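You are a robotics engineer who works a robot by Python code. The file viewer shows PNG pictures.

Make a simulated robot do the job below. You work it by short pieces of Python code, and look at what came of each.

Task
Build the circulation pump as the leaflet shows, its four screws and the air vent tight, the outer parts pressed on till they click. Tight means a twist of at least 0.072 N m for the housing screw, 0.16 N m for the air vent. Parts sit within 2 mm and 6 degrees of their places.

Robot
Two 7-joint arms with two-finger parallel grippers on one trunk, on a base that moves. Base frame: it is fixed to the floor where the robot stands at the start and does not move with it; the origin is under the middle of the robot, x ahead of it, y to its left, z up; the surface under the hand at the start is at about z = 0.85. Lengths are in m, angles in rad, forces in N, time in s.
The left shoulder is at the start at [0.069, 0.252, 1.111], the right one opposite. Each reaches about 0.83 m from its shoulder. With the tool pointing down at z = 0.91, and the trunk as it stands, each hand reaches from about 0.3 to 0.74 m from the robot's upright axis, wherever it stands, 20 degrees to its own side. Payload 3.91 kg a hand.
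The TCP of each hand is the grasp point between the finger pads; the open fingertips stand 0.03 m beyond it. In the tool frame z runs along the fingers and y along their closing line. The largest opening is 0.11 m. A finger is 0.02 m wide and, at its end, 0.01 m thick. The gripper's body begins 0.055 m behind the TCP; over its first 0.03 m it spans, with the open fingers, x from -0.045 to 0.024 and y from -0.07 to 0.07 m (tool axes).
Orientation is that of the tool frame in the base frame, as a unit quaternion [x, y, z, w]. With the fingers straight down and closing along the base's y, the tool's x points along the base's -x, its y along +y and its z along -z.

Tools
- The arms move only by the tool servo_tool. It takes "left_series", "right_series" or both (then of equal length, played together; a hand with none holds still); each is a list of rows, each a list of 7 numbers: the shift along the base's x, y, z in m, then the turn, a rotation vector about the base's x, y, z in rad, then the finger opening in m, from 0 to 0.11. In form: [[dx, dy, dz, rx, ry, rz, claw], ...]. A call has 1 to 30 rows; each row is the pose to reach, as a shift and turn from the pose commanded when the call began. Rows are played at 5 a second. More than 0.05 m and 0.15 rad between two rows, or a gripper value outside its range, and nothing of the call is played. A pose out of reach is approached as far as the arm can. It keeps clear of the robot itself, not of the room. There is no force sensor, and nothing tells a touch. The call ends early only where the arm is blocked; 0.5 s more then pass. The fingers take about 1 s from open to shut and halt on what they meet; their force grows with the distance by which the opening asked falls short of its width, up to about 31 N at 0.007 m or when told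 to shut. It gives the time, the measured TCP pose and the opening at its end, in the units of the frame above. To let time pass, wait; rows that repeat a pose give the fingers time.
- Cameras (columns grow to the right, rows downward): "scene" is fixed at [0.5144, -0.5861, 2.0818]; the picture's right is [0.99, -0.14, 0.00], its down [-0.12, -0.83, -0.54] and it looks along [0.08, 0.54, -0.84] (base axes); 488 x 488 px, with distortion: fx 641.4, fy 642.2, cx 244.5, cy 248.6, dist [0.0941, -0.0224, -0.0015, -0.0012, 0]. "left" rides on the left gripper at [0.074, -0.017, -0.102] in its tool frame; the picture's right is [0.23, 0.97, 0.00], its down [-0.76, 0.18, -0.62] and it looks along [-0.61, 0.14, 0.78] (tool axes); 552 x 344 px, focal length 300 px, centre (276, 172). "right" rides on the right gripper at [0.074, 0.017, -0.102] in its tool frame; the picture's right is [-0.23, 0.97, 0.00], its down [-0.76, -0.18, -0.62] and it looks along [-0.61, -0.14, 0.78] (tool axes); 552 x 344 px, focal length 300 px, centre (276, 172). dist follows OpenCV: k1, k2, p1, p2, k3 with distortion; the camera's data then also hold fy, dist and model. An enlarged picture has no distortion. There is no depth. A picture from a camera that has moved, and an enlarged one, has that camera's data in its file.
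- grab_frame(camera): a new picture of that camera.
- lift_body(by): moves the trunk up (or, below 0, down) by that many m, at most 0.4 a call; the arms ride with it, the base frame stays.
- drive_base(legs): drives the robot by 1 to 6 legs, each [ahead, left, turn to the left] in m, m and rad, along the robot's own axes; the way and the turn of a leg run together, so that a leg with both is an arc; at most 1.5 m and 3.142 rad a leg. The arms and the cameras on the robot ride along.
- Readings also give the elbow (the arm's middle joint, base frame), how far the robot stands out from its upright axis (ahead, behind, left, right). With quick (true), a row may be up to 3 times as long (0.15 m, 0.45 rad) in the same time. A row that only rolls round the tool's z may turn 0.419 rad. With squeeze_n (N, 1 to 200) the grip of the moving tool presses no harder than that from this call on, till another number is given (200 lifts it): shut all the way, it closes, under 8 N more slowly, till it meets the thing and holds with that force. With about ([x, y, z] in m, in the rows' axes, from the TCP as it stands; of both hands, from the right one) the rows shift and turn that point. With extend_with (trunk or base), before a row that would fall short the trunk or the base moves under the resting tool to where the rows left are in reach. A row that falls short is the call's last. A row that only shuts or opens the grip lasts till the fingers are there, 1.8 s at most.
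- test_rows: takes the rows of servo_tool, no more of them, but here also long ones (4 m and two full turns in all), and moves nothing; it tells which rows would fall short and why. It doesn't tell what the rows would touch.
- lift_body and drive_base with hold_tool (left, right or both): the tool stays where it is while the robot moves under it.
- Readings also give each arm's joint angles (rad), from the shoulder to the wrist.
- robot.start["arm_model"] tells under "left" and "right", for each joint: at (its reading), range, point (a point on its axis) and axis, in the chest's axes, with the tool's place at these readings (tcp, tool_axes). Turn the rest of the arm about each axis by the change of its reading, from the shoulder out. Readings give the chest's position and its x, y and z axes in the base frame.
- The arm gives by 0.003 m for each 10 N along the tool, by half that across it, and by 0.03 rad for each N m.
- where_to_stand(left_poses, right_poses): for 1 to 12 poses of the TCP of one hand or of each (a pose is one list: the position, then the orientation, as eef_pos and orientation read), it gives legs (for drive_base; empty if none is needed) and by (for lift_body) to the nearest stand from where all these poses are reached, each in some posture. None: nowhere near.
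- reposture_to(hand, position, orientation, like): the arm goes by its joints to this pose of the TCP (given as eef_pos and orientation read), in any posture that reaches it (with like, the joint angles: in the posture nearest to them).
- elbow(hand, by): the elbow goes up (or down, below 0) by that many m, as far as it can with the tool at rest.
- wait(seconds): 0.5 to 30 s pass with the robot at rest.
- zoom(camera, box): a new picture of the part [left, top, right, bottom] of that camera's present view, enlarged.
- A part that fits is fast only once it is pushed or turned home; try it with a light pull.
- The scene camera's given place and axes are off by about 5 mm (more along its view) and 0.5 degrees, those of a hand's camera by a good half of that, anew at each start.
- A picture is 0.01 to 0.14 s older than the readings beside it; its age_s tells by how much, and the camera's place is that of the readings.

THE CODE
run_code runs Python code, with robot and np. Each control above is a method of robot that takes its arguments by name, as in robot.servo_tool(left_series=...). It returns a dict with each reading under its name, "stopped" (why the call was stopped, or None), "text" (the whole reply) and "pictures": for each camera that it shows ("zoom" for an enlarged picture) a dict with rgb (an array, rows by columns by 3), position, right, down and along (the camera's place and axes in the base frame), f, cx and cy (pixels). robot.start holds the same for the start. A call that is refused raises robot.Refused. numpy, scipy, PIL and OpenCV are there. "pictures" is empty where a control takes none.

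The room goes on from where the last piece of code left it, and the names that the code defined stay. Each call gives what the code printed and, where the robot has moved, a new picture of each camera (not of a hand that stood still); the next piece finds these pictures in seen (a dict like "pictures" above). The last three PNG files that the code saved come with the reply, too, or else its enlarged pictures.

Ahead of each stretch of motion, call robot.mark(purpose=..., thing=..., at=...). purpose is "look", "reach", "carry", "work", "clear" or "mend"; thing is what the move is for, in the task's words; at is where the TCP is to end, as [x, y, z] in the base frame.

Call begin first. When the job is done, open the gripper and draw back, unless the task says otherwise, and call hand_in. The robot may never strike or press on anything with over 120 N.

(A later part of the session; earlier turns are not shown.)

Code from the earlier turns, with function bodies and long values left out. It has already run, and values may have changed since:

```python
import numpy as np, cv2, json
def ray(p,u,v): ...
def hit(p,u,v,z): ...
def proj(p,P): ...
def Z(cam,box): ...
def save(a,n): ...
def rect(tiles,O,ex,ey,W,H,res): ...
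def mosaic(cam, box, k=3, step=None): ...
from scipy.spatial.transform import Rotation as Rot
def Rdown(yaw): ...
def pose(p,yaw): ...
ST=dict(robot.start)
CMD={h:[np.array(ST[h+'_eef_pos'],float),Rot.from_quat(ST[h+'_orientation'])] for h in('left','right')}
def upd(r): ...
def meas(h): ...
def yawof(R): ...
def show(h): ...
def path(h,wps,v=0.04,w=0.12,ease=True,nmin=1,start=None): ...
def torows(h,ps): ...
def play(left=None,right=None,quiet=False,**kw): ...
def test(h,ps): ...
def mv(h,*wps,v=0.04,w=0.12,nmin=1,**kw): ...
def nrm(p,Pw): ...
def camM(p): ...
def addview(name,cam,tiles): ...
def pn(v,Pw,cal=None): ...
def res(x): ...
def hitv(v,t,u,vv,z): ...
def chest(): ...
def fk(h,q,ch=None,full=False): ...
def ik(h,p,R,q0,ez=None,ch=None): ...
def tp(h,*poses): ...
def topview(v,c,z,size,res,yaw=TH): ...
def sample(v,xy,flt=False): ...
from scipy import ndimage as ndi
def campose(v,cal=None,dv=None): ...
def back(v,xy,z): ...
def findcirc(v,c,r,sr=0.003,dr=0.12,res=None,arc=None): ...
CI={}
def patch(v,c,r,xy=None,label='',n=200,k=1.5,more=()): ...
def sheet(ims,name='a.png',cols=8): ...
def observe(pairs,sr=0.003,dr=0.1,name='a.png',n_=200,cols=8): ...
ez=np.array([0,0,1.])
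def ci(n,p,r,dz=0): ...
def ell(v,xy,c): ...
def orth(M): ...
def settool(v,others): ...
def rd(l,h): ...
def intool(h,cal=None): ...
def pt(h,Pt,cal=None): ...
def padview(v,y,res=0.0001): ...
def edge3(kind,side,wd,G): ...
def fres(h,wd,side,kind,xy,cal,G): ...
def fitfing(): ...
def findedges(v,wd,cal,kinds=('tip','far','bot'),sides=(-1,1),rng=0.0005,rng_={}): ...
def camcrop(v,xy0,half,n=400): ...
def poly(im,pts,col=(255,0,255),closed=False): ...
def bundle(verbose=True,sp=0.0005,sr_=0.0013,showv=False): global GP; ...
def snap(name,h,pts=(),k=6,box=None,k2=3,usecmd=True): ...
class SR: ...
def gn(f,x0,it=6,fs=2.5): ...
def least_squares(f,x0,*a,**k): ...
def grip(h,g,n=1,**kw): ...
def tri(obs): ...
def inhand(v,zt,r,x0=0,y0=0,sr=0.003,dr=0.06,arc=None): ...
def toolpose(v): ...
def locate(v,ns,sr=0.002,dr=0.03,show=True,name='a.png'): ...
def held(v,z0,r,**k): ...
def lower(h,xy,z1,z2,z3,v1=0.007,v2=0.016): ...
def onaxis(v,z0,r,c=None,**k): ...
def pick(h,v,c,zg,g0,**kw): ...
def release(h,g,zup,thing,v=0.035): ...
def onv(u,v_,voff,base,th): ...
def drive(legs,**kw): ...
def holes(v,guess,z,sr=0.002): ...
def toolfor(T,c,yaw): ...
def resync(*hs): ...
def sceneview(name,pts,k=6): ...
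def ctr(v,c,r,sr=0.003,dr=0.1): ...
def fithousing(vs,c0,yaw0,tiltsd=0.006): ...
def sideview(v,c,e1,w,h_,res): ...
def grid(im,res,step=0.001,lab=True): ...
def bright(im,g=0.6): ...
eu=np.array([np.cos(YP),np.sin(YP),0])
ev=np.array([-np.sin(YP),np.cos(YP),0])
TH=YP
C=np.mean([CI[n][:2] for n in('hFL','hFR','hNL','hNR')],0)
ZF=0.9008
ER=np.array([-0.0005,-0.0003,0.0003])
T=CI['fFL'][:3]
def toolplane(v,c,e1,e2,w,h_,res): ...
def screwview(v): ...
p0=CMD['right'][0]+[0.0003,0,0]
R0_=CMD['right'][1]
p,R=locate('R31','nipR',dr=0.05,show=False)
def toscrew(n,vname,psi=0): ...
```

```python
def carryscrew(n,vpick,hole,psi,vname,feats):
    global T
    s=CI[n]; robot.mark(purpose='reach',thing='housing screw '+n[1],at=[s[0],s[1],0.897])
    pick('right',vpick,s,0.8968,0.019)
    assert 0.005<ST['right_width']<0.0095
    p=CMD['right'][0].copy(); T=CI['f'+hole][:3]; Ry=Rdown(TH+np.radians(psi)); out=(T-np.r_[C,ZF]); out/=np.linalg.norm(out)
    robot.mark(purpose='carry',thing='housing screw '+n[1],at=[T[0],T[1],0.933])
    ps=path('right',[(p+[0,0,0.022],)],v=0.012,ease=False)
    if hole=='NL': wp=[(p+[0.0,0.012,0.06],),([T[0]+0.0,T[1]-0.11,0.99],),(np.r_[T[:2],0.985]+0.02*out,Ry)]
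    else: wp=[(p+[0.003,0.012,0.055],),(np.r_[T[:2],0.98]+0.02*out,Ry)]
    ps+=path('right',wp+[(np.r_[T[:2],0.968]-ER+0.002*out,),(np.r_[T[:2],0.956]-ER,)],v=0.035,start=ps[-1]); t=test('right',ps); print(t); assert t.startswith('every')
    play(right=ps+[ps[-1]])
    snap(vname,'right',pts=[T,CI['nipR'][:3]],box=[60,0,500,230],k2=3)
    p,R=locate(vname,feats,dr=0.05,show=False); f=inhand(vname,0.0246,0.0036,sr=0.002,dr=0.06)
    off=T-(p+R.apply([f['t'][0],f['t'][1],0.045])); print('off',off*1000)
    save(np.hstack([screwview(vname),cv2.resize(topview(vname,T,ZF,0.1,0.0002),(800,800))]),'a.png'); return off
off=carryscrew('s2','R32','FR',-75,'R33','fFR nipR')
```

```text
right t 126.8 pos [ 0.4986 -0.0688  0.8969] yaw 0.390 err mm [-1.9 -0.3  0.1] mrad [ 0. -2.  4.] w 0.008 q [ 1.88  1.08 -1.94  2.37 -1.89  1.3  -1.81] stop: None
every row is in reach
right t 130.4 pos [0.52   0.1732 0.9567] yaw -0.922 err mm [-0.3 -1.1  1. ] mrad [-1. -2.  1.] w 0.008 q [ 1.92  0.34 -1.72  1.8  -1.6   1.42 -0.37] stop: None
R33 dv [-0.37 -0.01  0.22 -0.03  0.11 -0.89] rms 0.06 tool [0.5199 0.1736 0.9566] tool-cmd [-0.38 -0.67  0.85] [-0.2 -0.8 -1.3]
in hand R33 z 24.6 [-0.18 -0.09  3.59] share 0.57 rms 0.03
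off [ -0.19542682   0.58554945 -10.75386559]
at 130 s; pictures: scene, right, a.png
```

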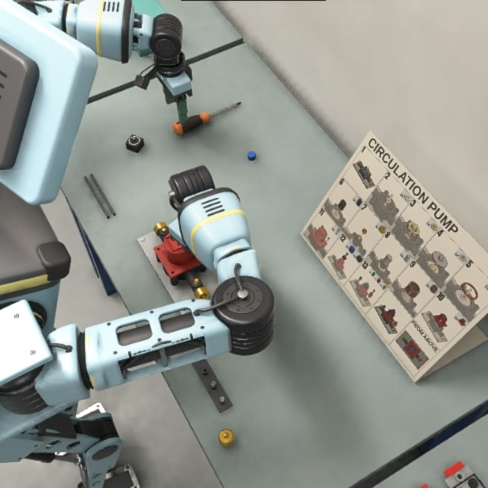

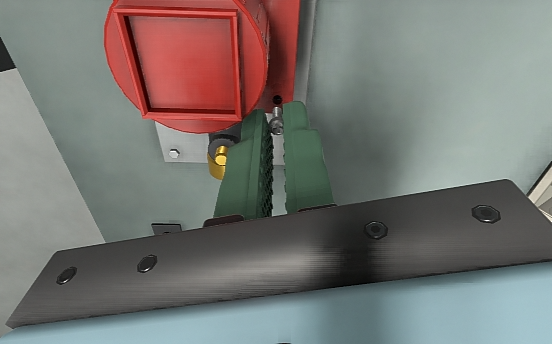

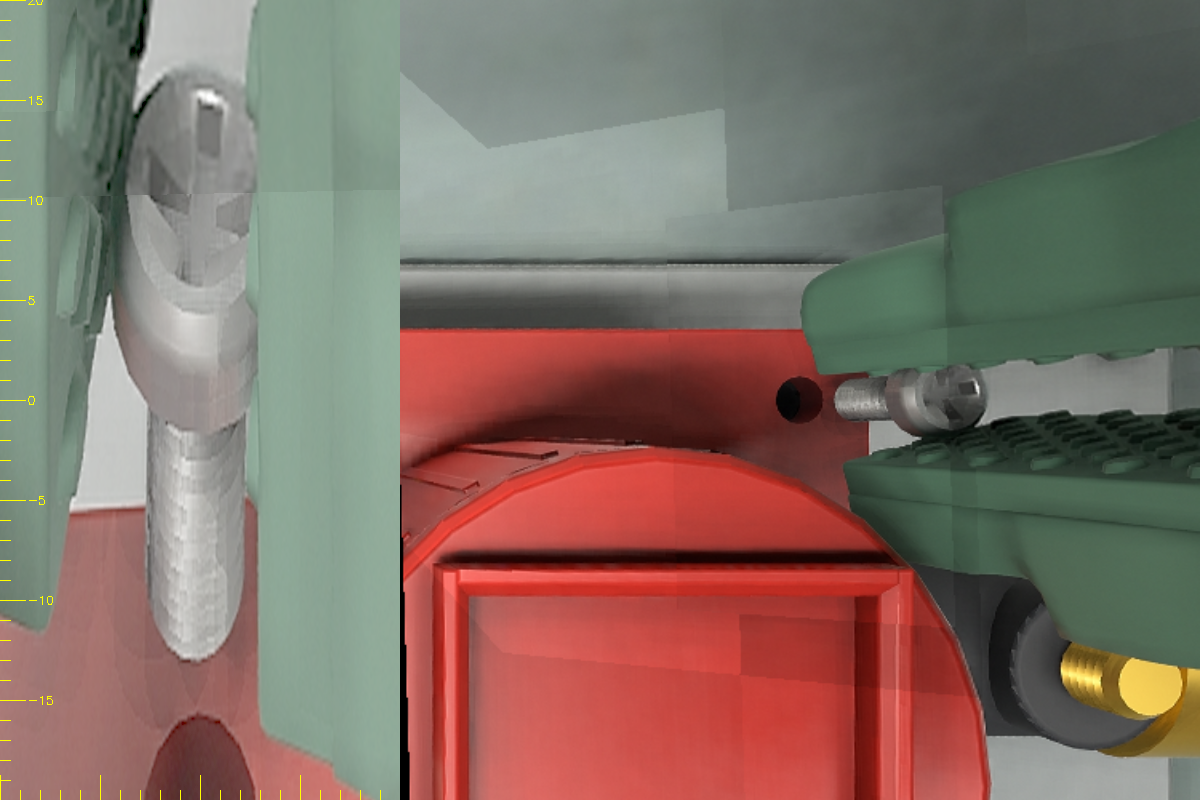

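```python
def insertscrew(d,vname,feats='nipR'):
    xy=CMD['right'][0][:2]+d
    ps=lower('right',xy,0.950,0.9375,None,v1=0.003); ps+=path('right',[([*xy,0.9318],)],v=0.003,ease=False,start=ps[-1]); play(right=ps+[ps[-1]])
    snap(vname,'right',pts=[T,CI['nipR'][:3]],box=[60,0,500,230],k2=3)
    p,R=locate(vname,feats,dr=0.05,show=False); f=inhand(vname,0.0246,0.0036,sr=0.002,dr=0.06); print('head',p+R.apply([0,0,0.0246]),T)
    sheet([screwview(vname)])
insertscrew([0.0,0.0007],'R34')
```

```text
right t 132.4 pos [0.5195 0.1738 0.9333] yaw -0.920 err mm [-0.8 -1.2  1.5] mrad [-3. -1.  2.] w 0.008 q [ 1.88  0.33 -1.75  1.78 -1.64  1.4  -0.37] stop: None
R34 dv [-0.36 -0.23  0.45 -0.35  0.13 -0.15] rms 0.06 tool [0.5195 0.1741 0.9334] tool-cmd [-0.77 -0.92  1.55] [-1.8 -0.4  0.1]
in hand R34 z 24.6 [-0.3  -0.11  3.6 ] share 0.68 rms 0.03
head [0.51955911 0.17405315 0.90875073] [0.51981738 0.1740177  0.9008    ]
at 132 s; pictures: scene, right, a.png
```

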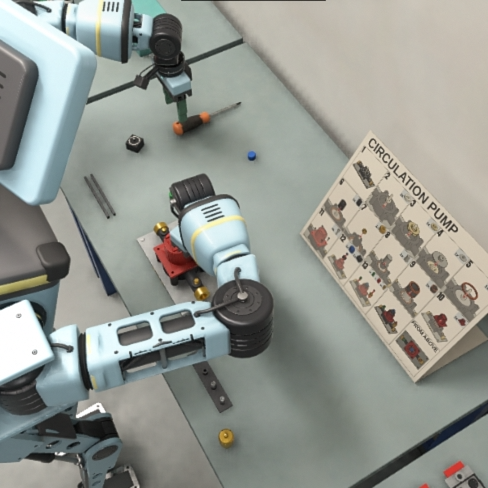

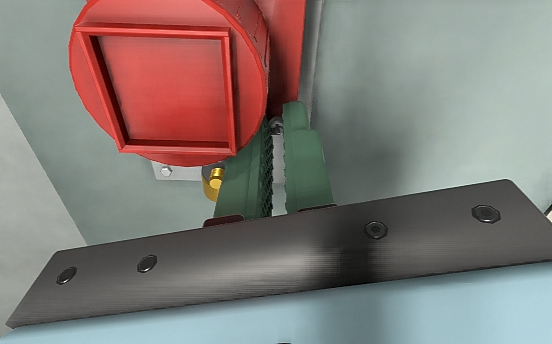

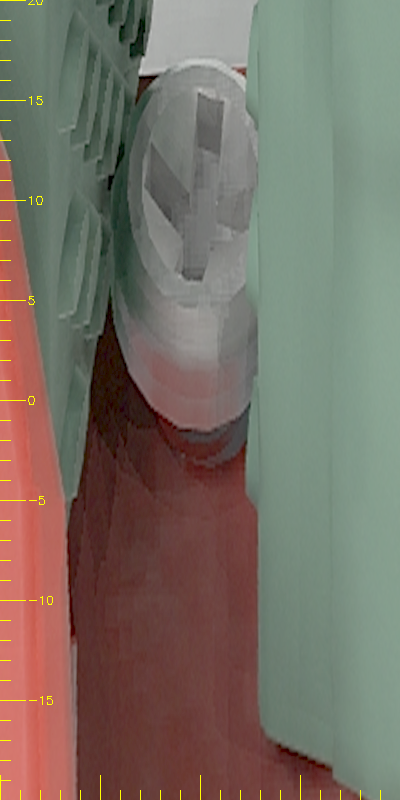

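```python
def leavescrew(name,vname,feats='nipR'):
    release('right',0.016,0.97,name,v=0.02)
    snap(vname,'right',pts=[T,CI['nipR'][:3]],box=[60,0,500,230],k2=3)
    p,R=locate(vname,feats,dr=0.05,show=False); onaxis(vname,0.9085,0.0036,c=T,dr=0.06)
    save(bright(topview(vname,T,0.9085,0.03,0.00006),0.7),'b.png')
leavescrew('housing screw 2','R35')
def toscrew(n,vname,wp):
    p=CMD['right'][0].copy(); s=CI[n]; Ry=Rdown(TH)
    ps=path('right',wp+[([s[0]+0.003,s[1]+0.02,0.94],Ry,0.02),(np.r_[s[:2],0.912]-ER,)],v=0.04)
    robot.mark(purpose='reach',thing='housing screw '+n[1],at=[s[0],s[1],0.897]); play(right=ps+[ps[-1]])
    snap(vname,'right',pts=[CI[m][:3] for m in('s1','s2','s3','s4')],k=6)
    locate(vname,' '.join(m for m in('s1','s2','s3','s4') if m>=n),dr=0.05,show=False)
p=CMD['right'][0].copy()
toscrew('s3','R36',[(p+[0.025,-0.025,0.006],)])
off=carryscrew('s3','R36','NL',-20,'R37','fNL')
```

```text
right t 134.0 pos [0.52   0.1753 0.9712] yaw -0.922 err mm [-0.3  0.3  1.2] mrad [ 2. -1.  1.] w 0.0158 q [ 1.96  0.34 -1.72  1.8  -1.57  1.43 -0.37] stop: None
nipR skip
numpy/_core/fromnumeric.py:3860: RuntimeWarning: Mean of empty slice.
  return _methods._mean(a, axis=axis, dtype=dtype,
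numpy/_core/_methods.py:144: RuntimeWarning: invalid value encountered in scalar divide
  ret = ret.dtype.type(ret / rcount)
R35 dv [0. 0. 0. 0. 0. 0.] rms nan tool [0.5203 0.175  0.9705] tool-cmd [-0.03 -0.    0.54] [ 0.6 -0.5  0.2]
if on axis: z 0.9099 r 3.59 side 0.24 | by size: z 0.9095 off [-0.1 -0.3] | share 0.79
right t 137.4 pos [ 0.5118 -0.1016  0.9122] yaw 0.390 err mm [-2.3  0.2  0.5] mrad [-1. -4.  4.] w 0.0198 q [ 1.92  1.22 -1.92  2.39 -1.84  1.33 -1.94] stop: None
s3 skip
R36 dv [ 0.11 -0.34 -0.18 -0.13  0.07 -0.09] rms 0.08 tool [ 0.5131 -0.1016  0.9119] tool-cmd [-0.93  0.14  0.22] [-0.6 -1.8  0.9]
right t 139.0 pos [ 0.5135 -0.1021  0.8968] yaw 0.390 err mm [-1.   0.1  0. ] mrad [-1. -4.  4.] w 0.0078 q [ 1.88  1.21 -1.94  2.37 -1.88  1.31 -1.94] stop: None
every row is in reach
right t 142.5 pos [0.4283 0.2139 0.9575] yaw 0.042 err mm [-0.8  1.1  1.8] mrad [-0.  4.  5.] w 0.0078 q [ 1.95  0.14 -1.75  1.86 -1.59  1.4  -1.08] stop: None
R37 dv [ 0.32  0.3  -0.05  0.15 -0.13  0.08] rms 0.04 tool [0.4293 0.2131 0.9563] tool-cmd [0.18 0.35 0.6 ] [0.1 1.6 1.9]
in hand R37 z 24.6 [-0.19 -0.05  3.59] share 0.69 rms 0.03
off [ -0.79757692  -0.60862812 -10.49799015]
at 143 s; pictures: scene, right, b.png, a.png
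```

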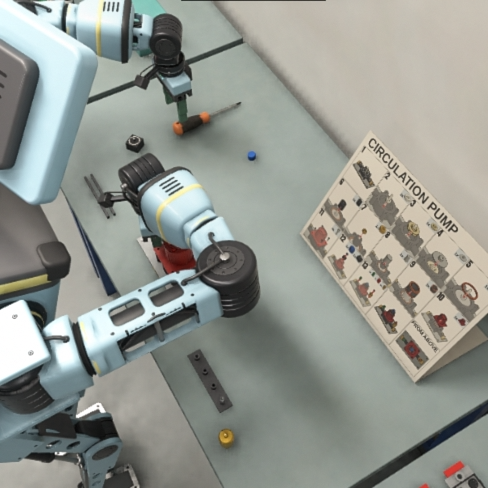

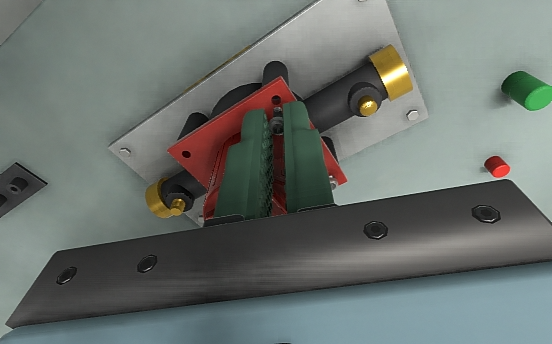

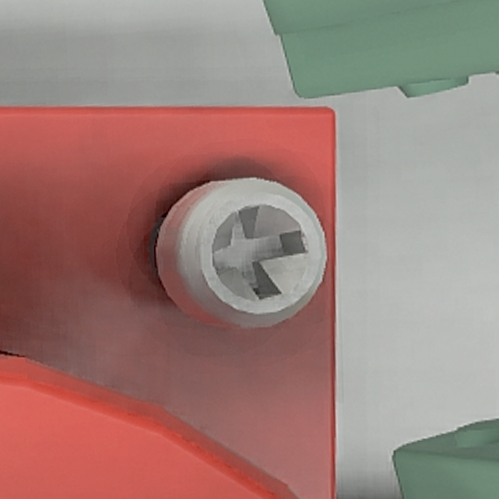

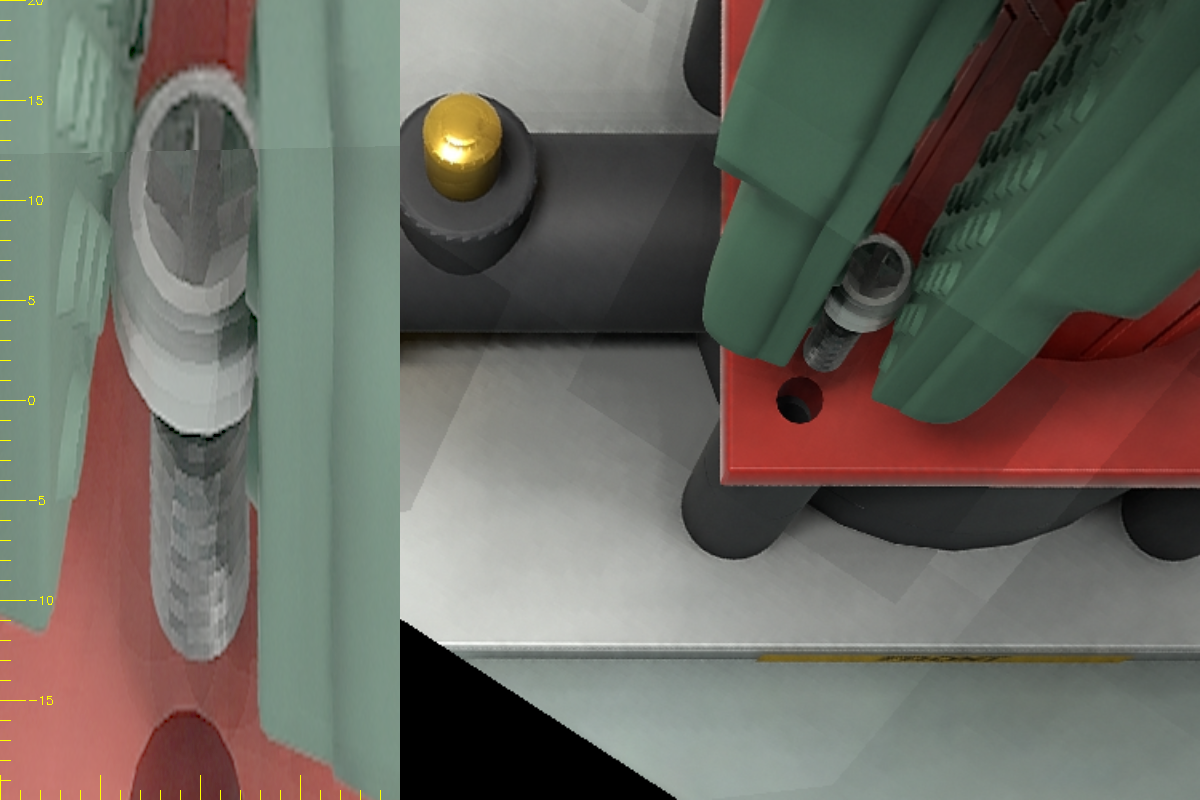

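```python
p,R=locate('R37','fNL fNR nipR',dr=0.05,show=False); off=T-(p+R.apply([-0.00019,-0.00005,0.045])); print(off*1000)
insertscrew(0.85*off[:2],'R38','fNR nipR')
```

```text
R37 dv [-0.    0.22  0.89 -0.12  0.41  2.31] rms 0.07 tool [0.429  0.2132 0.9572] tool-cmd [-0.17  0.41  1.51] [-0.2  2.1  4.1]
[ -0.42221818  -0.65887499 -11.40532764]
right t 144.4 pos [0.4271 0.2118 0.9333] yaw 0.044 err mm [-1.7 -0.4  1.5] mrad [-0.  4.  7.] w 0.0078 q [ 1.91  0.14 -1.78  1.85 -1.64  1.37 -1.07] stop: None
R38 dv [-0.58  0.91  1.66 -0.39 -1.26 -4.55] rms 0.09 tool [0.4279 0.2127 0.9346] tool-cmd [-0.88  0.49  2.75] [-0.2  0.4 -1.8]
in hand R38 z 24.6 [-0.46 -0.42  3.42] share 0.42 rms 0.03
head [0.4278804  0.21272246 0.90995125] [0.42863404 0.21249745 0.9008    ]
at 144 s; pictures: scene, right, a.png
```

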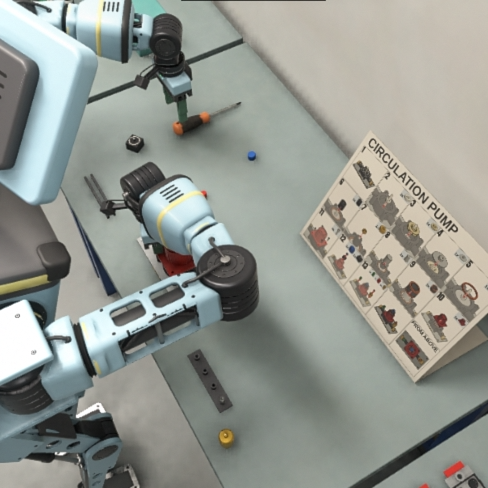

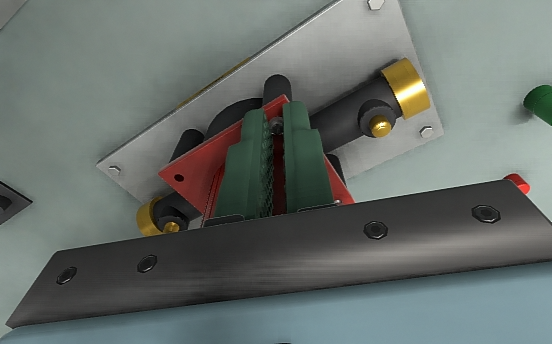

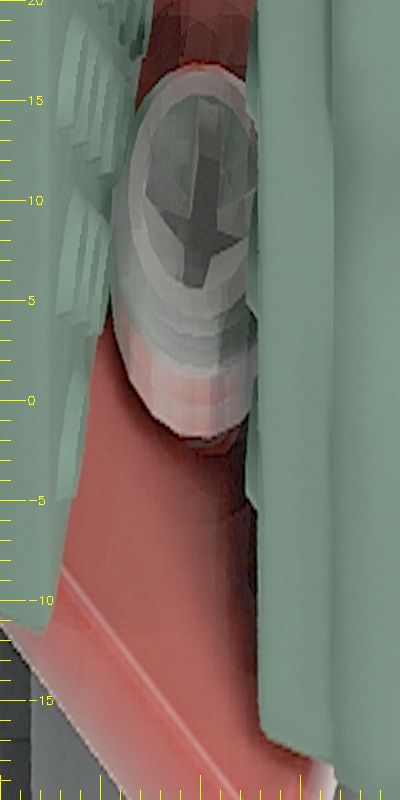

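```python
leavescrew('housing screw 3','R39','fNR nipR')
p=CMD['right'][0].copy()
toscrew('s4','R40',[(p-0.012*eu+[0,0,0.018],),(p-0.012*eu-0.07*ev+[0,0,0.02],)])
off=carryscrew('s4','R40','NR',20,'R41','fNR nipR')
```

```text
right t 146.0 pos [0.4269 0.2105 0.9695] yaw 0.036 err mm [-1.9 -1.7 -0.5] mrad [-0.  4. -1.] w 0.016 q [ 1.96  0.15 -1.72  1.88 -1.57  1.42 -1.06] stop: None
R39 dv [-0.35 -0.48 -0.3  -0.08  0.48 -0.43] rms 0.05 tool [0.4279 0.2109 0.9701] tool-cmd [-0.87 -1.33  0.06] [-0.2  2.2 -2.2]
if on axis: z 0.9085 r 3.61 side 0.72 | by size: z 0.9089 off [-0.3 -0.7] | share 0.84
right t 148.8 pos [ 0.5266 -0.136   0.912 ] yaw 0.387 err mm [-1.  -0.9  0.3] mrad [-1.  4.  0.] w 0.0199 q [ 1.89  1.33 -1.9   2.35 -1.83  1.32 -2.09] stop: None
s4 skip
R40 dv [0. 0. 0. 0. 0. 0.] rms nan tool [ 0.5273 -0.1356  0.912 ] tool-cmd [-0.34 -0.46  0.26] [-0.5  2.2  0.2]
right t 150.1 pos [ 0.5269 -0.1359  0.8978] yaw 0.384 err mm [-0.6 -0.9  1. ] mrad [-1.  4. -2.] w 0.0079 q [ 1.89  1.31 -1.96  2.33 -1.87  1.28 -2.08] stop: None
every row is in reach
right t 153.2 pos [0.4543 0.1477 0.9557] yaw 0.739 err mm [-1.2 -0.3  0. ] mrad [2. 1. 3.] w 0.0079 q [ 1.96  0.35 -1.76  2.04 -1.62  1.4  -1.8 ] stop: None
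R41 dv [-0.92 -0.09  0.17 -0.36 -0.29  1.9 ] rms 0.07 tool [0.454  0.1478 0.9562] tool-cmd [-1.47 -0.18  0.54] [-0.2  0.5  3. ]
in hand R41 z 24.6 [-0.49  0.02  3.68] share 0.60 rms 0.03
off [  0.63584835  -0.45975939 -10.43537677]
at 153 s; pictures: scene, right, b.png, a.png
```

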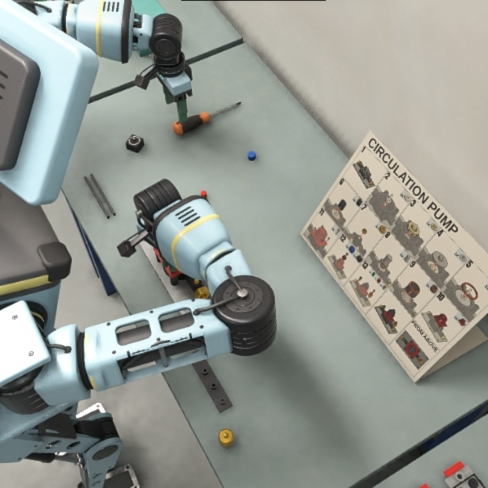

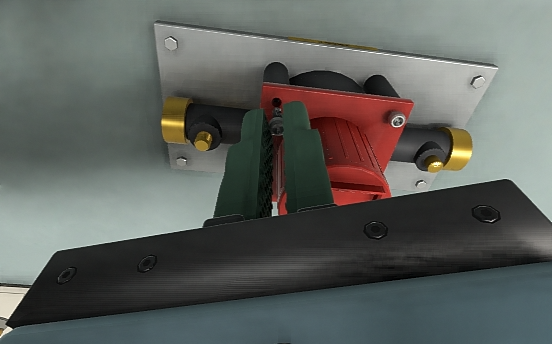

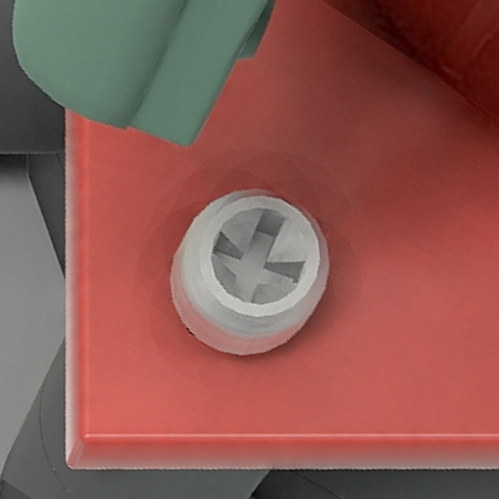

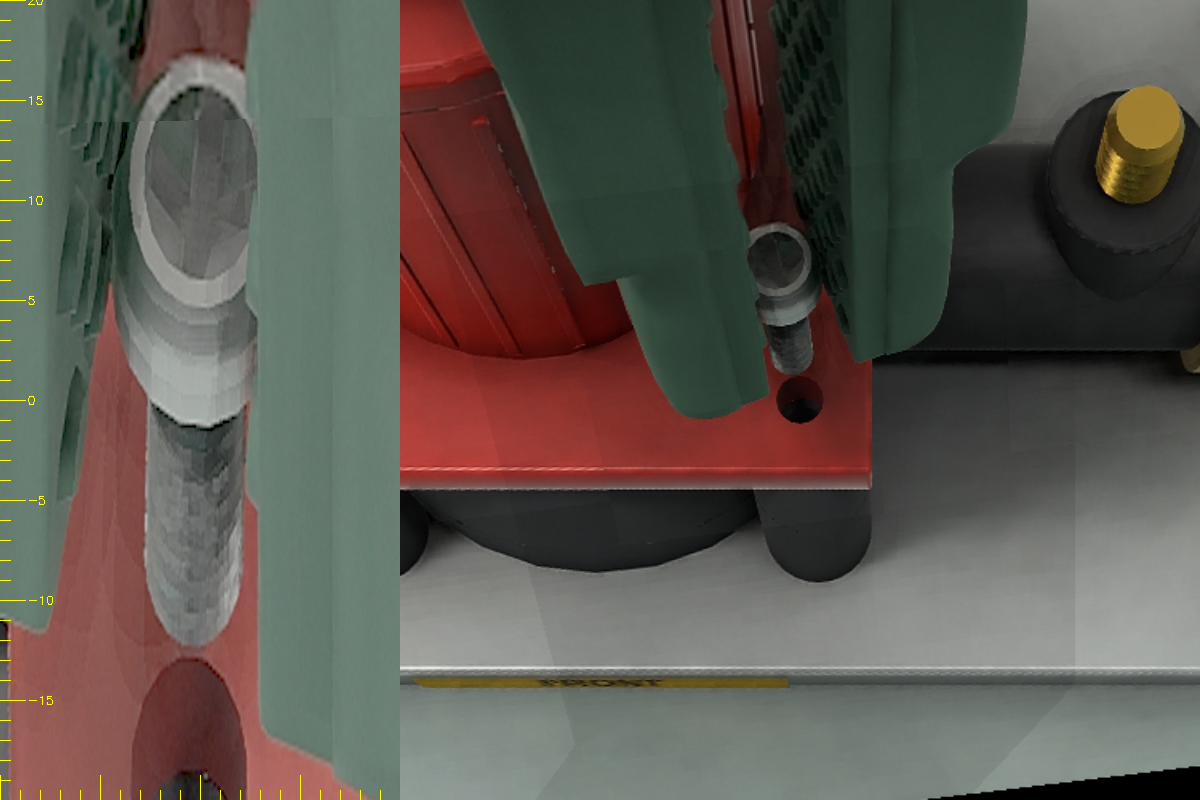

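```python
insertscrew([0.0004,-0.0002],'R42','nipR')
p,R=toolpose('R42'); assert p[2]<0.9355
leavescrew('housing screw 4','R43','nipR')
# screwdriver geometry
sceneview('SD',[[0.54,0.60,0.865],[0.63,0.64,0.865]],k=6)
save(np.hstack([topview(v,[0.585,0.615],0.862,0.26,0.0004) for v in('SD','L13','L2')]),'c.png')
```

```text
right t 155.1 pos [0.4541 0.1481 0.9331] yaw 0.739 err mm [-1.8  0.3  1.3] mrad [2. 1. 3.] w 0.0079 q [ 1.92  0.35 -1.81  2.02 -1.67  1.36 -1.8 ] stop: None
R42 dv [-0.16 -0.57  0.47 -0.18 -0.19 -0.17] rms 0.08 tool [0.455  0.1472 0.9329] tool-cmd [-0.89 -0.54  1.09] [0.1 0.7 1.2]
in hand R42 z 24.6 [-0.28 -0.08  3.61] share 0.68 rms 0.02
head [0.45497813 0.14723003 0.9082927 ] [0.45498584 0.14766591 0.9008    ]
right t 156.7 pos [0.455  0.1474 0.9701] yaw 0.739 err mm [-0.9 -0.4  0.1] mrad [2. 1. 3.] w 0.0162 q [ 1.98  0.36 -1.75  2.04 -1.59  1.41 -1.81] stop: None
R43 dv [-0.2  -0.6   0.16 -0.27 -0.01 -0.17] rms 0.07 tool [0.4553 0.1472 0.9706] tool-cmd [-0.62 -0.58  0.65] [0.2 0.7 1.1]
if on axis: z 0.9082 r 3.62 side 0.29 | by size: z 0.9091 off [-0.2 -0.5] | share 1.00
at 157 s; pictures: scene, right, a.png, b.png, c.png
```

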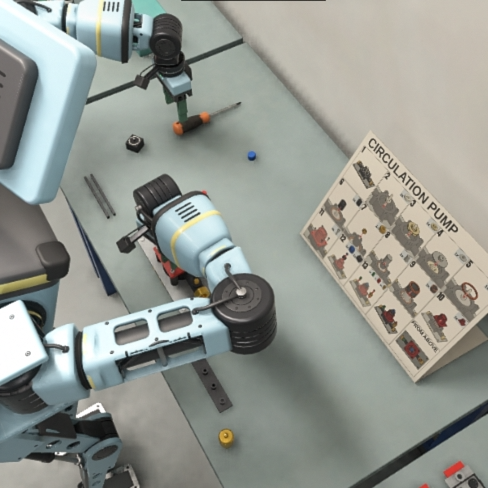

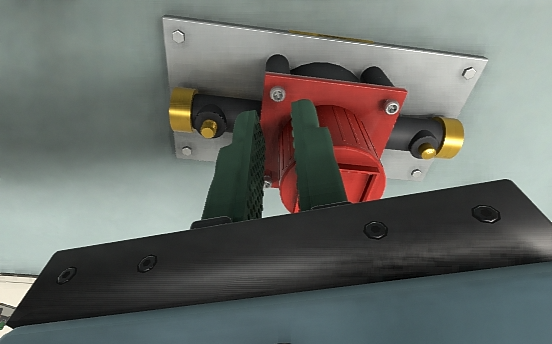

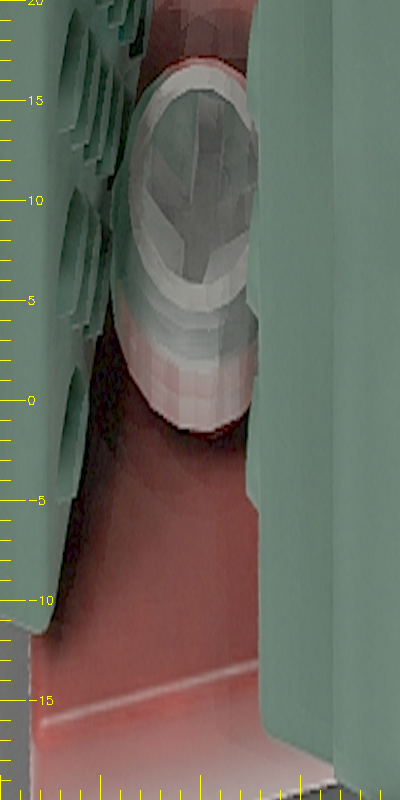

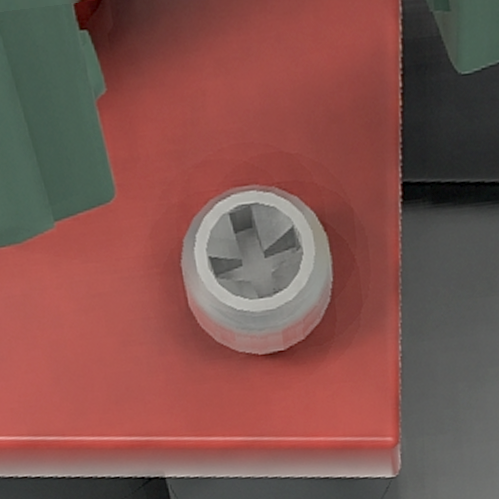

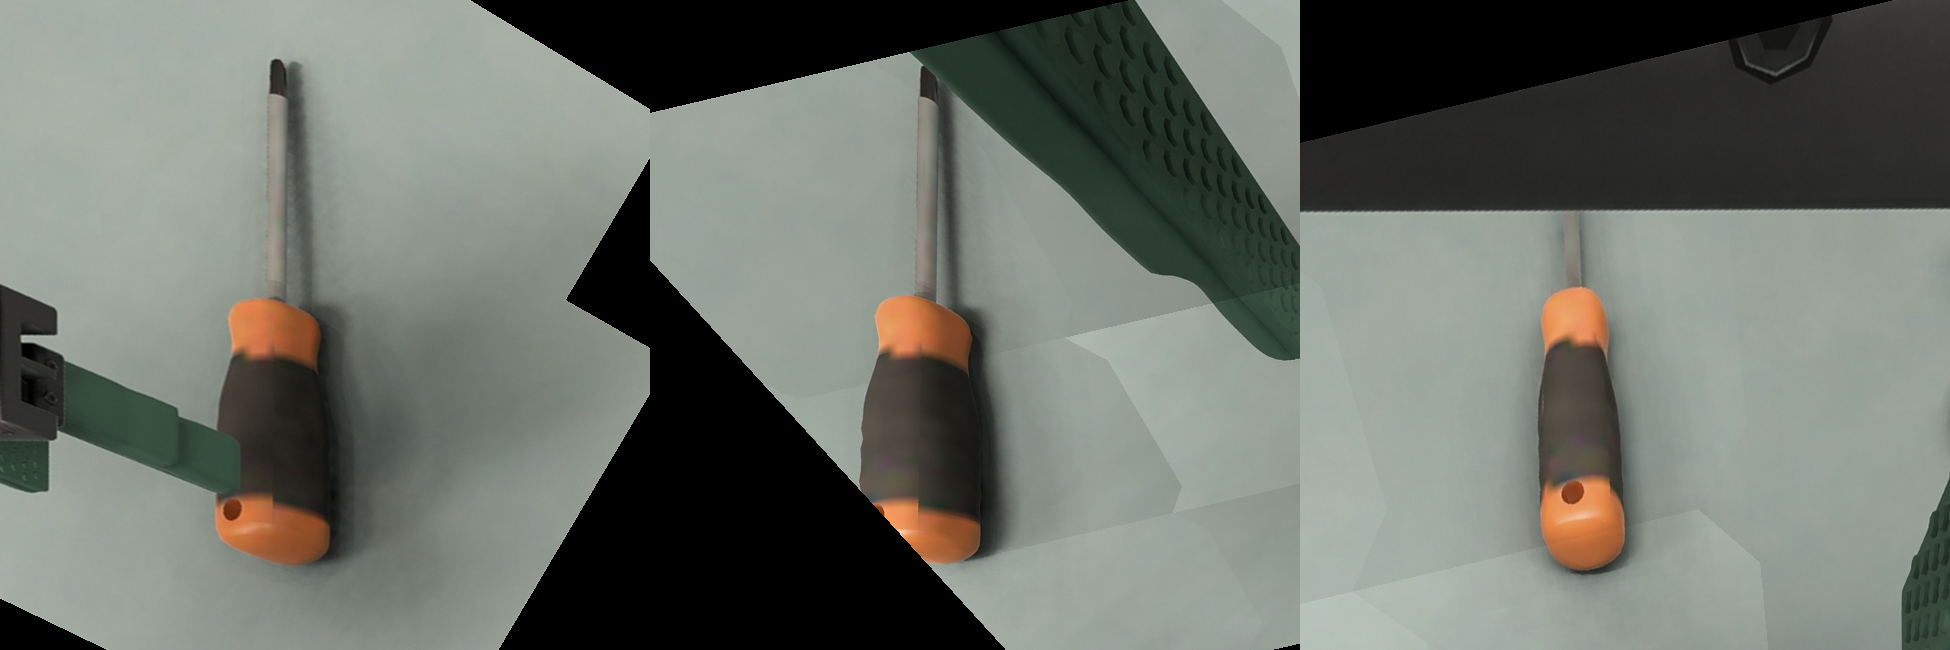

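```python
def silh(v,P0,d,ts,rmax,rmin=0.0015,res=0.0001):
    """for stations ts along the line P0+t d: both silhouette rays and radius, by colour against the background"""
    o=campose(v)[0]; out=[]
    for t in ts:
        c=P0+t*d; n=np.cross(d,c-o); n/=np.linalg.norm(n); s=np.arange(-rmax,rmax,res)
        Q=c+s[None,:,None]*n+np.linspace(-0.001,0.001,9)[:,None,None]*d
        im=sample(v,pn(v,Q),True).mean(0); im=ndi.gaussian_filter1d(im,1.5,axis=0)
        ch=(im[:,0]-im[:,1])/(im.sum(1)+30); g=np.abs(np.gradient(ch))*600+np.abs(np.gradient(np.log(im.sum(1)+30)))*30
        L=s<-rmin; Rr=s>rmin; i=np.argmax(g*L); j=np.argmax(g*Rr)
        out.append((t,c+n*(s[i]+s[j])/2,(s[j]-s[i])/2,n))
    return out
def planpt(c,z,size,res,col,row): n=int(size/res); return np.array([c[0],c[1],z])-(col-n/2+.5)*res*ev-(row-n/2+.5)*res*eu
Pb=planpt([0.585,0.615],0.868,0.26,0.0004,284,562); Pt=planpt([0.585,0.615],0.856,0.26,0.0004,265,58); dS=(Pt-Pb)/np.linalg.norm(Pt-Pb); print(Pb,Pt,np.linalg.norm(Pt-Pb))
def along(v,P0,d,t0,t1,w,res):
    o=campose(v)[0]; n=np.cross(d,P0+d*(t0+t1)/2-o); n/=np.linalg.norm(n); ts=np.arange(t0,t1,res); s=np.arange(-w/2,w/2,res)
    im=sample(v,pn(v,P0+ts[None,:,None]*d+s[:,None,None]*n)).copy()
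    cv2.line(im,(0,len(s)//2),(len(ts),len(s)//2),(255,0,255),1)
    for t in np.arange(np.ceil(t0*100),t1*100):
        x=int(round((t/100-t0)/res)); cv2.line(im,(x,0),(x,12),(255,255,0),1); cv2.putText(im,str(int(t*10)),(x+2,22),0,0.4,(255,255,0),1)
    cv2.putText(im,v,(2,len(s)-5),0,0.5,(255,255,0),1); return im
save(np.vstack([along(v,Pb,dS,-0.012,0.212,0.044,0.00014) for v in('SD','L13','L2','L26')]),'a.png')
```

```text
[0.49090221 0.59419024 0.868     ] [0.67476212 0.67723151 0.856     ] 0.2020997773378288
at 157 s; pictures: a.png
```

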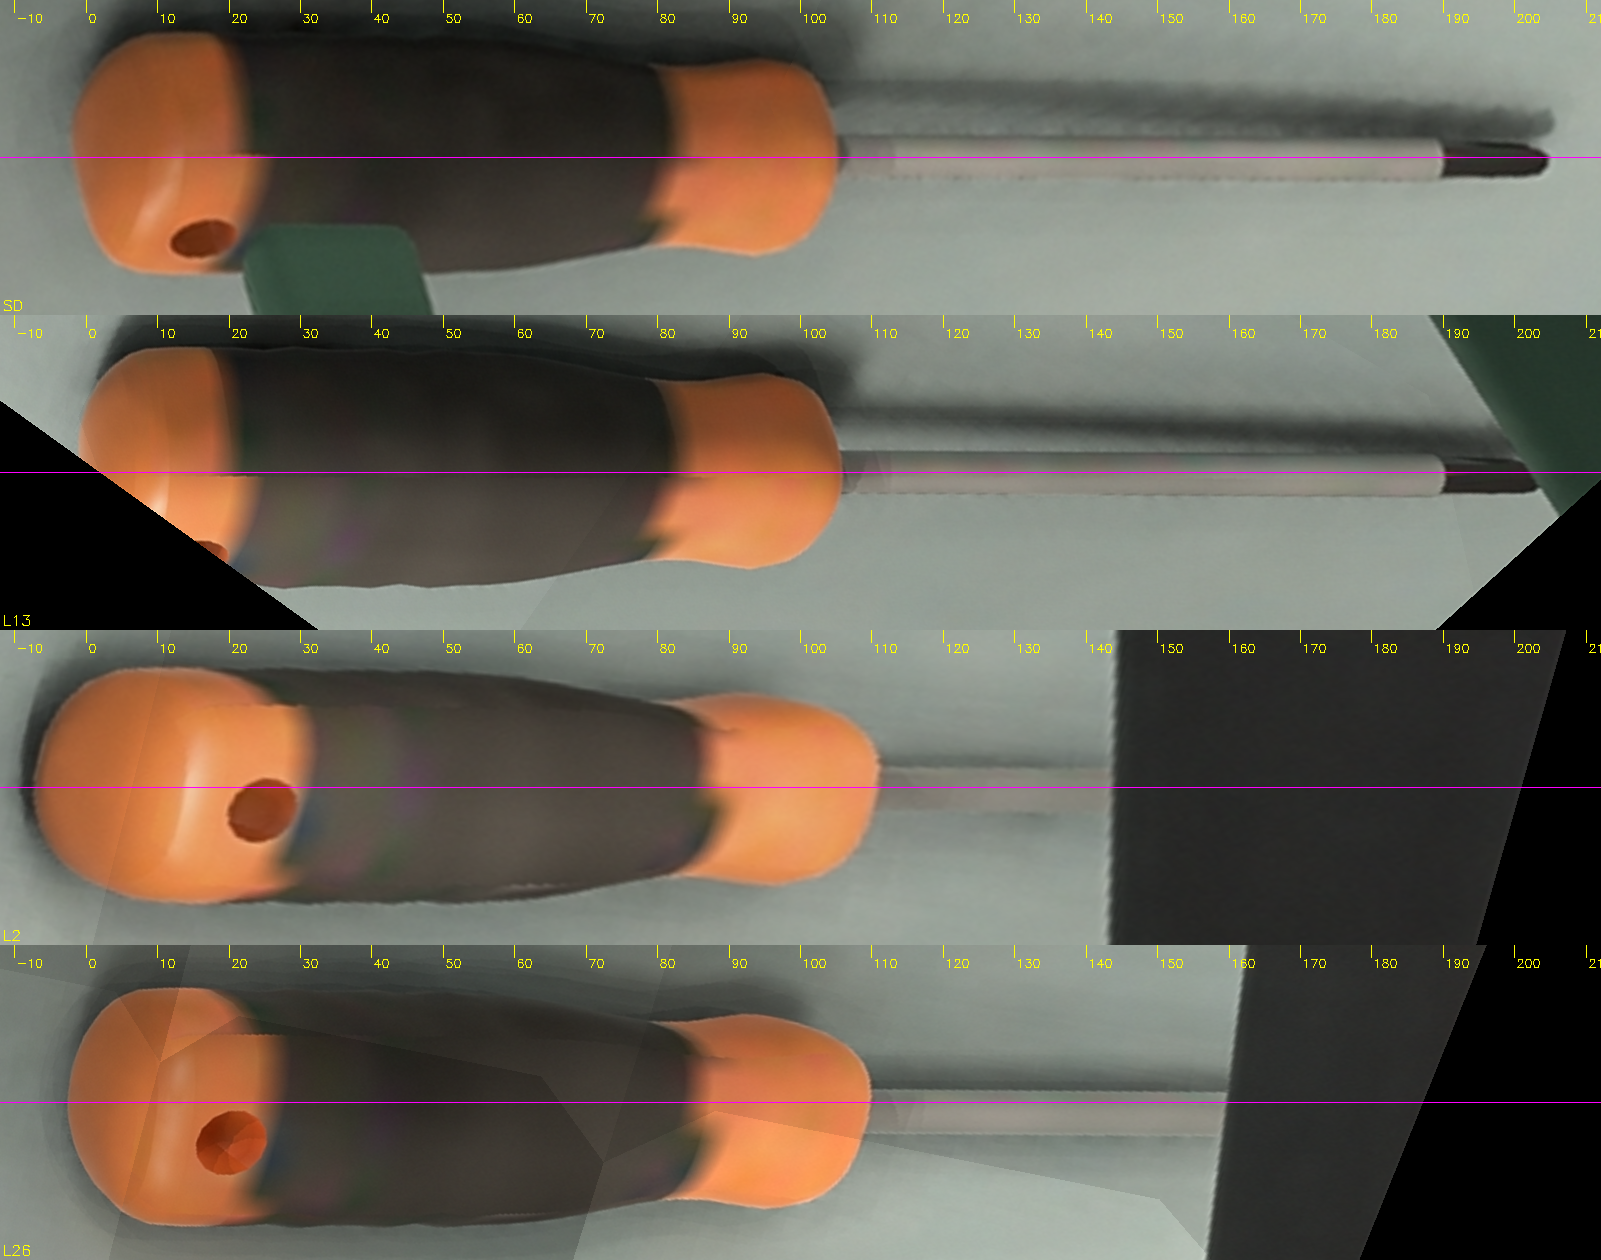

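```python
Pb=Pb-0.0003*ev+[0,0,-0.0005]; Pt=Pt+0.0007*ev+[0,0,-0.0003]; dS=(Pt-Pb)/np.linalg.norm(Pt-Pb)
def frame(x,z): 
    x=np.array(x,float); x/=np.linalg.norm(x); z=np.array(z,float); z-=x*(x@z); z/=np.linalg.norm(z); return Rot.from_matrix(np.stack([x,np.cross(z,x),z],1))
RG=frame(-dS,-ez); AX=0.019; TL=0.084
PG=Pb+TL*dS-AX*RG.as_matrix()[:,2]; print(PG,yawof(RG)-TH)
print(tp('left',(PG+[0,0,0.04],RG),(PG,RG))); print(ik('left',PG,RG,np.array(ST['left_joint angles']),ez=1.14)[:2])
def uv(u,v,z): return u*eu+v*ev+[0,0,z]
print('pump uv',np.r_[C,0]@eu,np.r_[C,0]@ev)
for al in(-90,-70):
  for HO in(uv(0.53,0.07,1.06),uv(0.56,0.10,1.04)):
    zd=np.cos(np.radians(al))*eu+np.sin(np.radians(al))*ev; RO=frame(ez,zd); PO=HO-AX*zd
    ps=path('left',[(PG+[0,0,0.04],RG),(PG+[0,0,0.12]-0.05*eu,),(PO+0.1*ev+[0,0,0.02],RO),(PO,)],v=0.045,w=0.13)
    q=np.array(ST['left_joint angles']); Q=[]
    for a,b,_ in ps: q,e,er,el=ik('left',a,b,q,ez=None); Q.append(q)
    print(al,HO.round(3),len(ps),test('left',ps[:30])[:160],q.round(2),el.round(2),np.abs(np.diff(Q,axis=0)).max(0).round(2))
    print('  right',tp('right',(HO+[0,0,0.13],Rdown(TH+np.radians(al+90))),(HO+[0,0,0.059],Rdown(TH+np.radians(al+90))))[:200])
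```

```text
[0.56827539 0.62926899 0.88156377] 0.04263288205523774
every row is in reach
(array([ 1.75758436,  0.3498536 , -1.82066476,  0.36693665,  1.80650145,
       -1.38125507,  0.04593768]), np.float64(2.350231322001235e-06))
pump uv 0.511845834103535 7.637798776160338e-05
-90 [0.465 0.265 1.06 ] 24 every row is in reach [ 1.18  0.95 -1.09  2.    2.67 -0.64  1.62] [0.11 0.59 1.06] [0.21 0.16 0.21 0.34 0.09 0.11 0.16]
  right every row is in reach
-90 [0.481 0.304 1.04 ] 24 every row is in reach [ 1.15  0.94 -1.05  1.84  2.71 -0.78  1.55] [0.11 0.59 1.06] [0.2  0.16 0.2  0.34 0.09 0.11 0.16]
  right every row is in reach
-70 [0.465 0.265 1.06 ] 25 every row is in reach [ 1.12  1.05 -1.14  2.25  2.61 -0.11  1.63] [0.08 0.6  1.07] [0.28 0.17 0.27 0.36 0.12 0.14 0.17]
  right every row is in reach
-70 [0.481 0.304 1.04 ] 25 every row is in reach [ 0.97  1.03 -0.97  2.11  2.62 -0.29  1.59] [0.06 0.59 1.05] [0.26 0.17 0.25 0.36 0.1  0.12 0.17]
  right every row is in reach
at 157 s; pictures: scene
```

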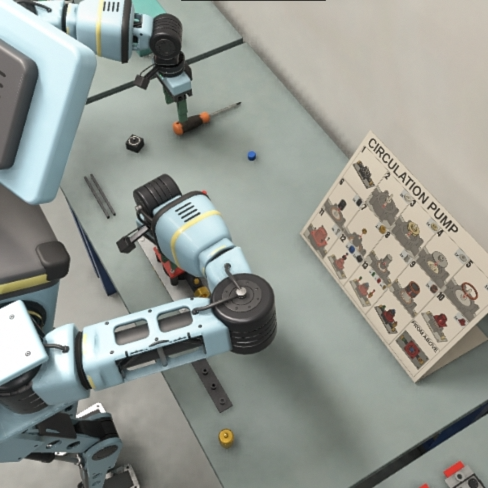

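```python
for hname in('NL','FL','FR','NR'):
    c=np.r_[CI['f'+hname][:2],1.087]; q,e,er,el=ik('right',c,Rdown(TH),np.array(ST['right_joint angles']),ez=1.27)
    y0=TH+(q[6]+2.85); y1=y0-5.7
    print(hname,q.round(2),round(y0-TH,2),tp('right',(c,Rdown(y0)),*[(c,Rdown(y)) for y in np.linspace(y0,TH-2.9,3)[1:]])[:260])
HO=uv(0.56,0.10,1.06); RO=frame(ez,-ev); PO=HO-AX*(-ev)
pl=path('left',[(PG+[0,0,0.032],RG,0.05)]); p=CMD['right'][0].copy()
pr=path('right',[(p+[0,0,0.04]-0.005*eu,None,0.02),(uv(0.54,-0.04,1.19),Rdown(TH),0.056)]); print(test('right',pr))
pl=path('left',[(PG+[0,0,0.032],RG,0.05)],nmin=len(pr))
robot.mark(purpose='reach',thing='screwdriver',at=list(PG))
play(left=pl,right=pr)
snap('L27','left',box=[120,0,440,230],k2=4); sceneview('S27',[[*C,0.9]])
save(along('L27',Pb,dS,0.02,0.18,0.05,0.00014),'a.png')
ims=[]
for hname in('NL','FL','FR','NR'): ims.append(topview('S27',CI['f'+hname],0.9085,0.02,0.00006))
sheet(ims,'b.png')
```

```text
NL [ 2.13  0.16 -1.54  1.85 -1.35  1.57 -1.45] 1.4 right hand would fall short: row 3 (row 3: joint 7 at its end (1 is at the shoulder); short by 0.001 m and 1.78 rad; another posture of the arm reaches the last pose; with extend_with the robot looks for a place from which the rows are in reach)
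FL [ 2.14  0.14 -1.59  1.61 -1.35  1.57 -1.68] 1.17 right hand would fall short: row 3 (row 3: joint 7 at its end (1 is at the shoulder); short by 0.0 m and 2.025 rad; another posture of the arm reaches the last pose; with extend_with the robot looks for a place from which the rows are in reach)
FR [ 2.14  0.35 -1.6   1.78 -1.35  1.57 -1.71] 1.14 right hand would fall short: row 3 (row 3: joint 7 at its end (1 is at the shoulder); short by 0.0 m and 2.059 rad; another posture of the arm reaches the last pose; with extend_with the robot looks for a place from which the rows are in reach)
NR [ 2.14  0.37 -1.55  2.02 -1.34  1.57 -1.49] 1.36 right hand would fall short: row 3 (row 3: joint 6, 7 at its end (1 is at the shoulder); short by 0.0 m and 1.815 rad; another posture of the arm reaches the last pose; with extend_with the robot looks for a place from which the rows are in reach)
every row is in reach
left t 158.7 pos [0.5671 0.6286 0.9136] yaw 0.432 err mm [-1.2 -0.7  0. ] mrad [ 3. -0.  2.] w 0.0496 q [ 1.82  0.44 -1.77  0.54  1.74 -1.42  0.14] stop: None
right t 158.7 pos [0.5144 0.1654 1.1906] yaw 0.392 err mm [-0.8 -1.1  0.6] mrad [6. 3. 6.] w 0.0564 q [ 2.3   0.34 -1.49  1.69 -1.18  1.72 -1.75] stop: None
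at 159 s; pictures: scene, right, left, a.png, b.png
```

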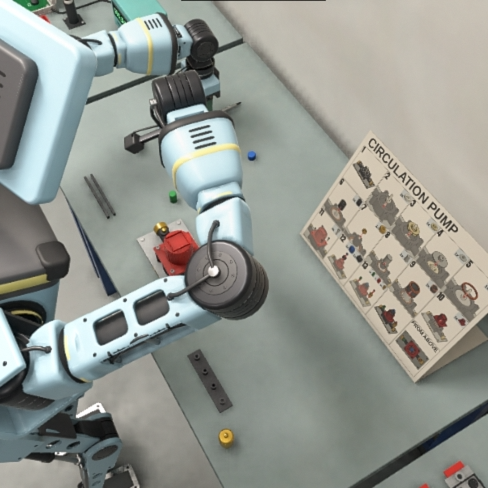

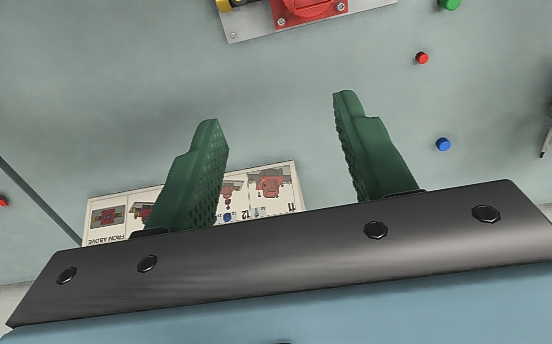

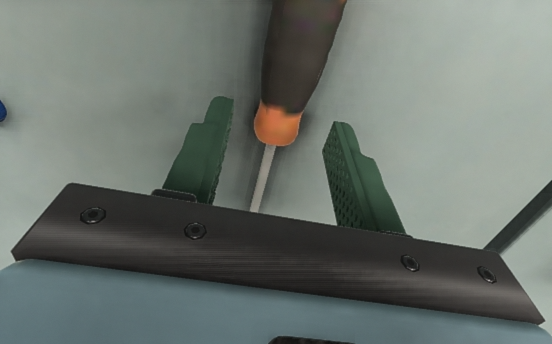

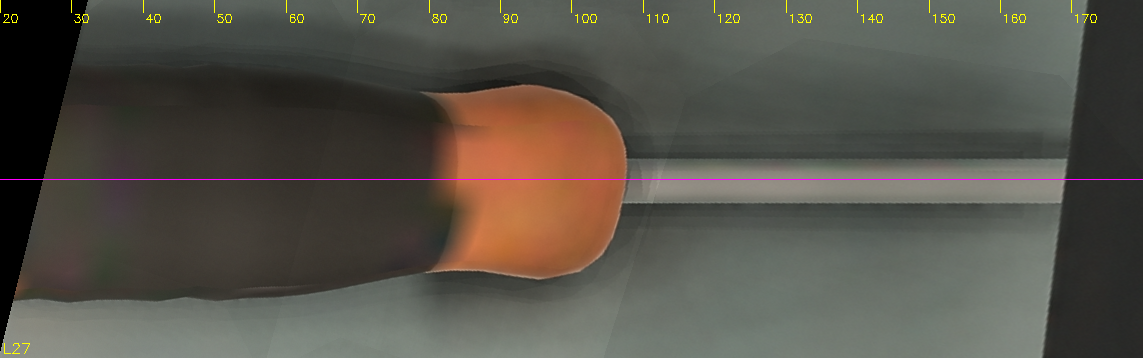

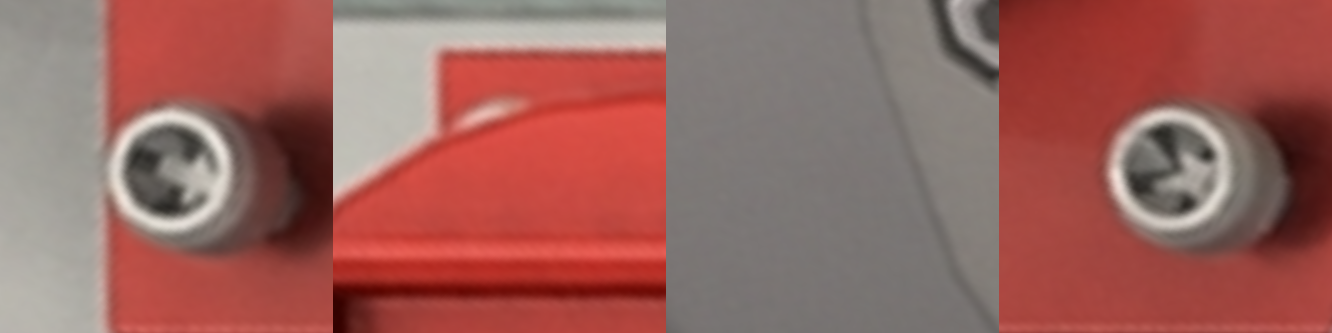

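```python
e=toolpose('L27')[0]-CMD['left'][0]; print(e)
robot.mark(purpose='reach',thing='screwdriver',at=list(PG))
ps=path('left',[(PG-np.r_[e[:2],0],RG,0.044)],v=0.016); ps+=[(ps[-1][0],RG,0.0)]; play(left=ps); PG0=CMD['left'][0].copy()
snap('L28','left',box=[120,0,440,230],k2=4)
assert 0.022<ST['left_width']<0.032
ps=path('left',[(PG0+[0,0,0.035],RG),(PG0+[0,0,0.11]-0.04*eu-0.02*ev,Rot.from_rotvec(0.12*(RO*RG.inv()).as_rotvec())*RG),(PO+0.06*ev+[0,0,0.005],RO),(PO,)],v=0.04,w=0.125)
for a,b,_ in ps[::2]:
    tip=a+b.apply([-0.121,0,AX]); print(np.round([tip@eu,tip@ev,tip[2]],3),end=' ')
print(len(ps),test('left',ps))
robot.mark(purpose='carry',thing='screwdriver',at=list(PO))
play(left=ps+[ps[-1]])
snap('L29','left',box=[100,0,460,230],k2=4); snap('R44','right',box=[100,0,552,200],k2=4)
```

```text
[-0.00019471 -0.00019903  0.00037768]
left t 160.6 pos [0.5683 0.6298 0.8809] yaw 0.434 err mm [-0.2  0.3 -0.7] mrad [ 3. -0.  4.] w 0.0262 q [ 1.75  0.38 -1.75  0.43  1.73 -1.39  0.08] stop: None
[0.883 0.374 0.878] [0.848 0.368 0.935] [0.812 0.355 0.942] [0.776 0.336 0.935] [0.738 0.313 0.929] [0.697 0.285 0.925] [0.656 0.253 0.926] [0.615 0.217 0.93 ] [0.576 0.177 0.939] [0.56  0.114 0.94 ] 20 every row is in reach
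left t 165.1 pos [0.472  0.3221 1.059 ] yaw 1.956 err mm [-1.8  0.8 -1. ] mrad [-1. -1. -1.] w 0.0262 q [ 1.07  0.91 -0.89  1.87  2.58 -0.82  1.7 ] stop: None
at 165 s; pictures: scene, left, 1325_zoom.png, 1326_zoom.png, 1327_zoom.png
```

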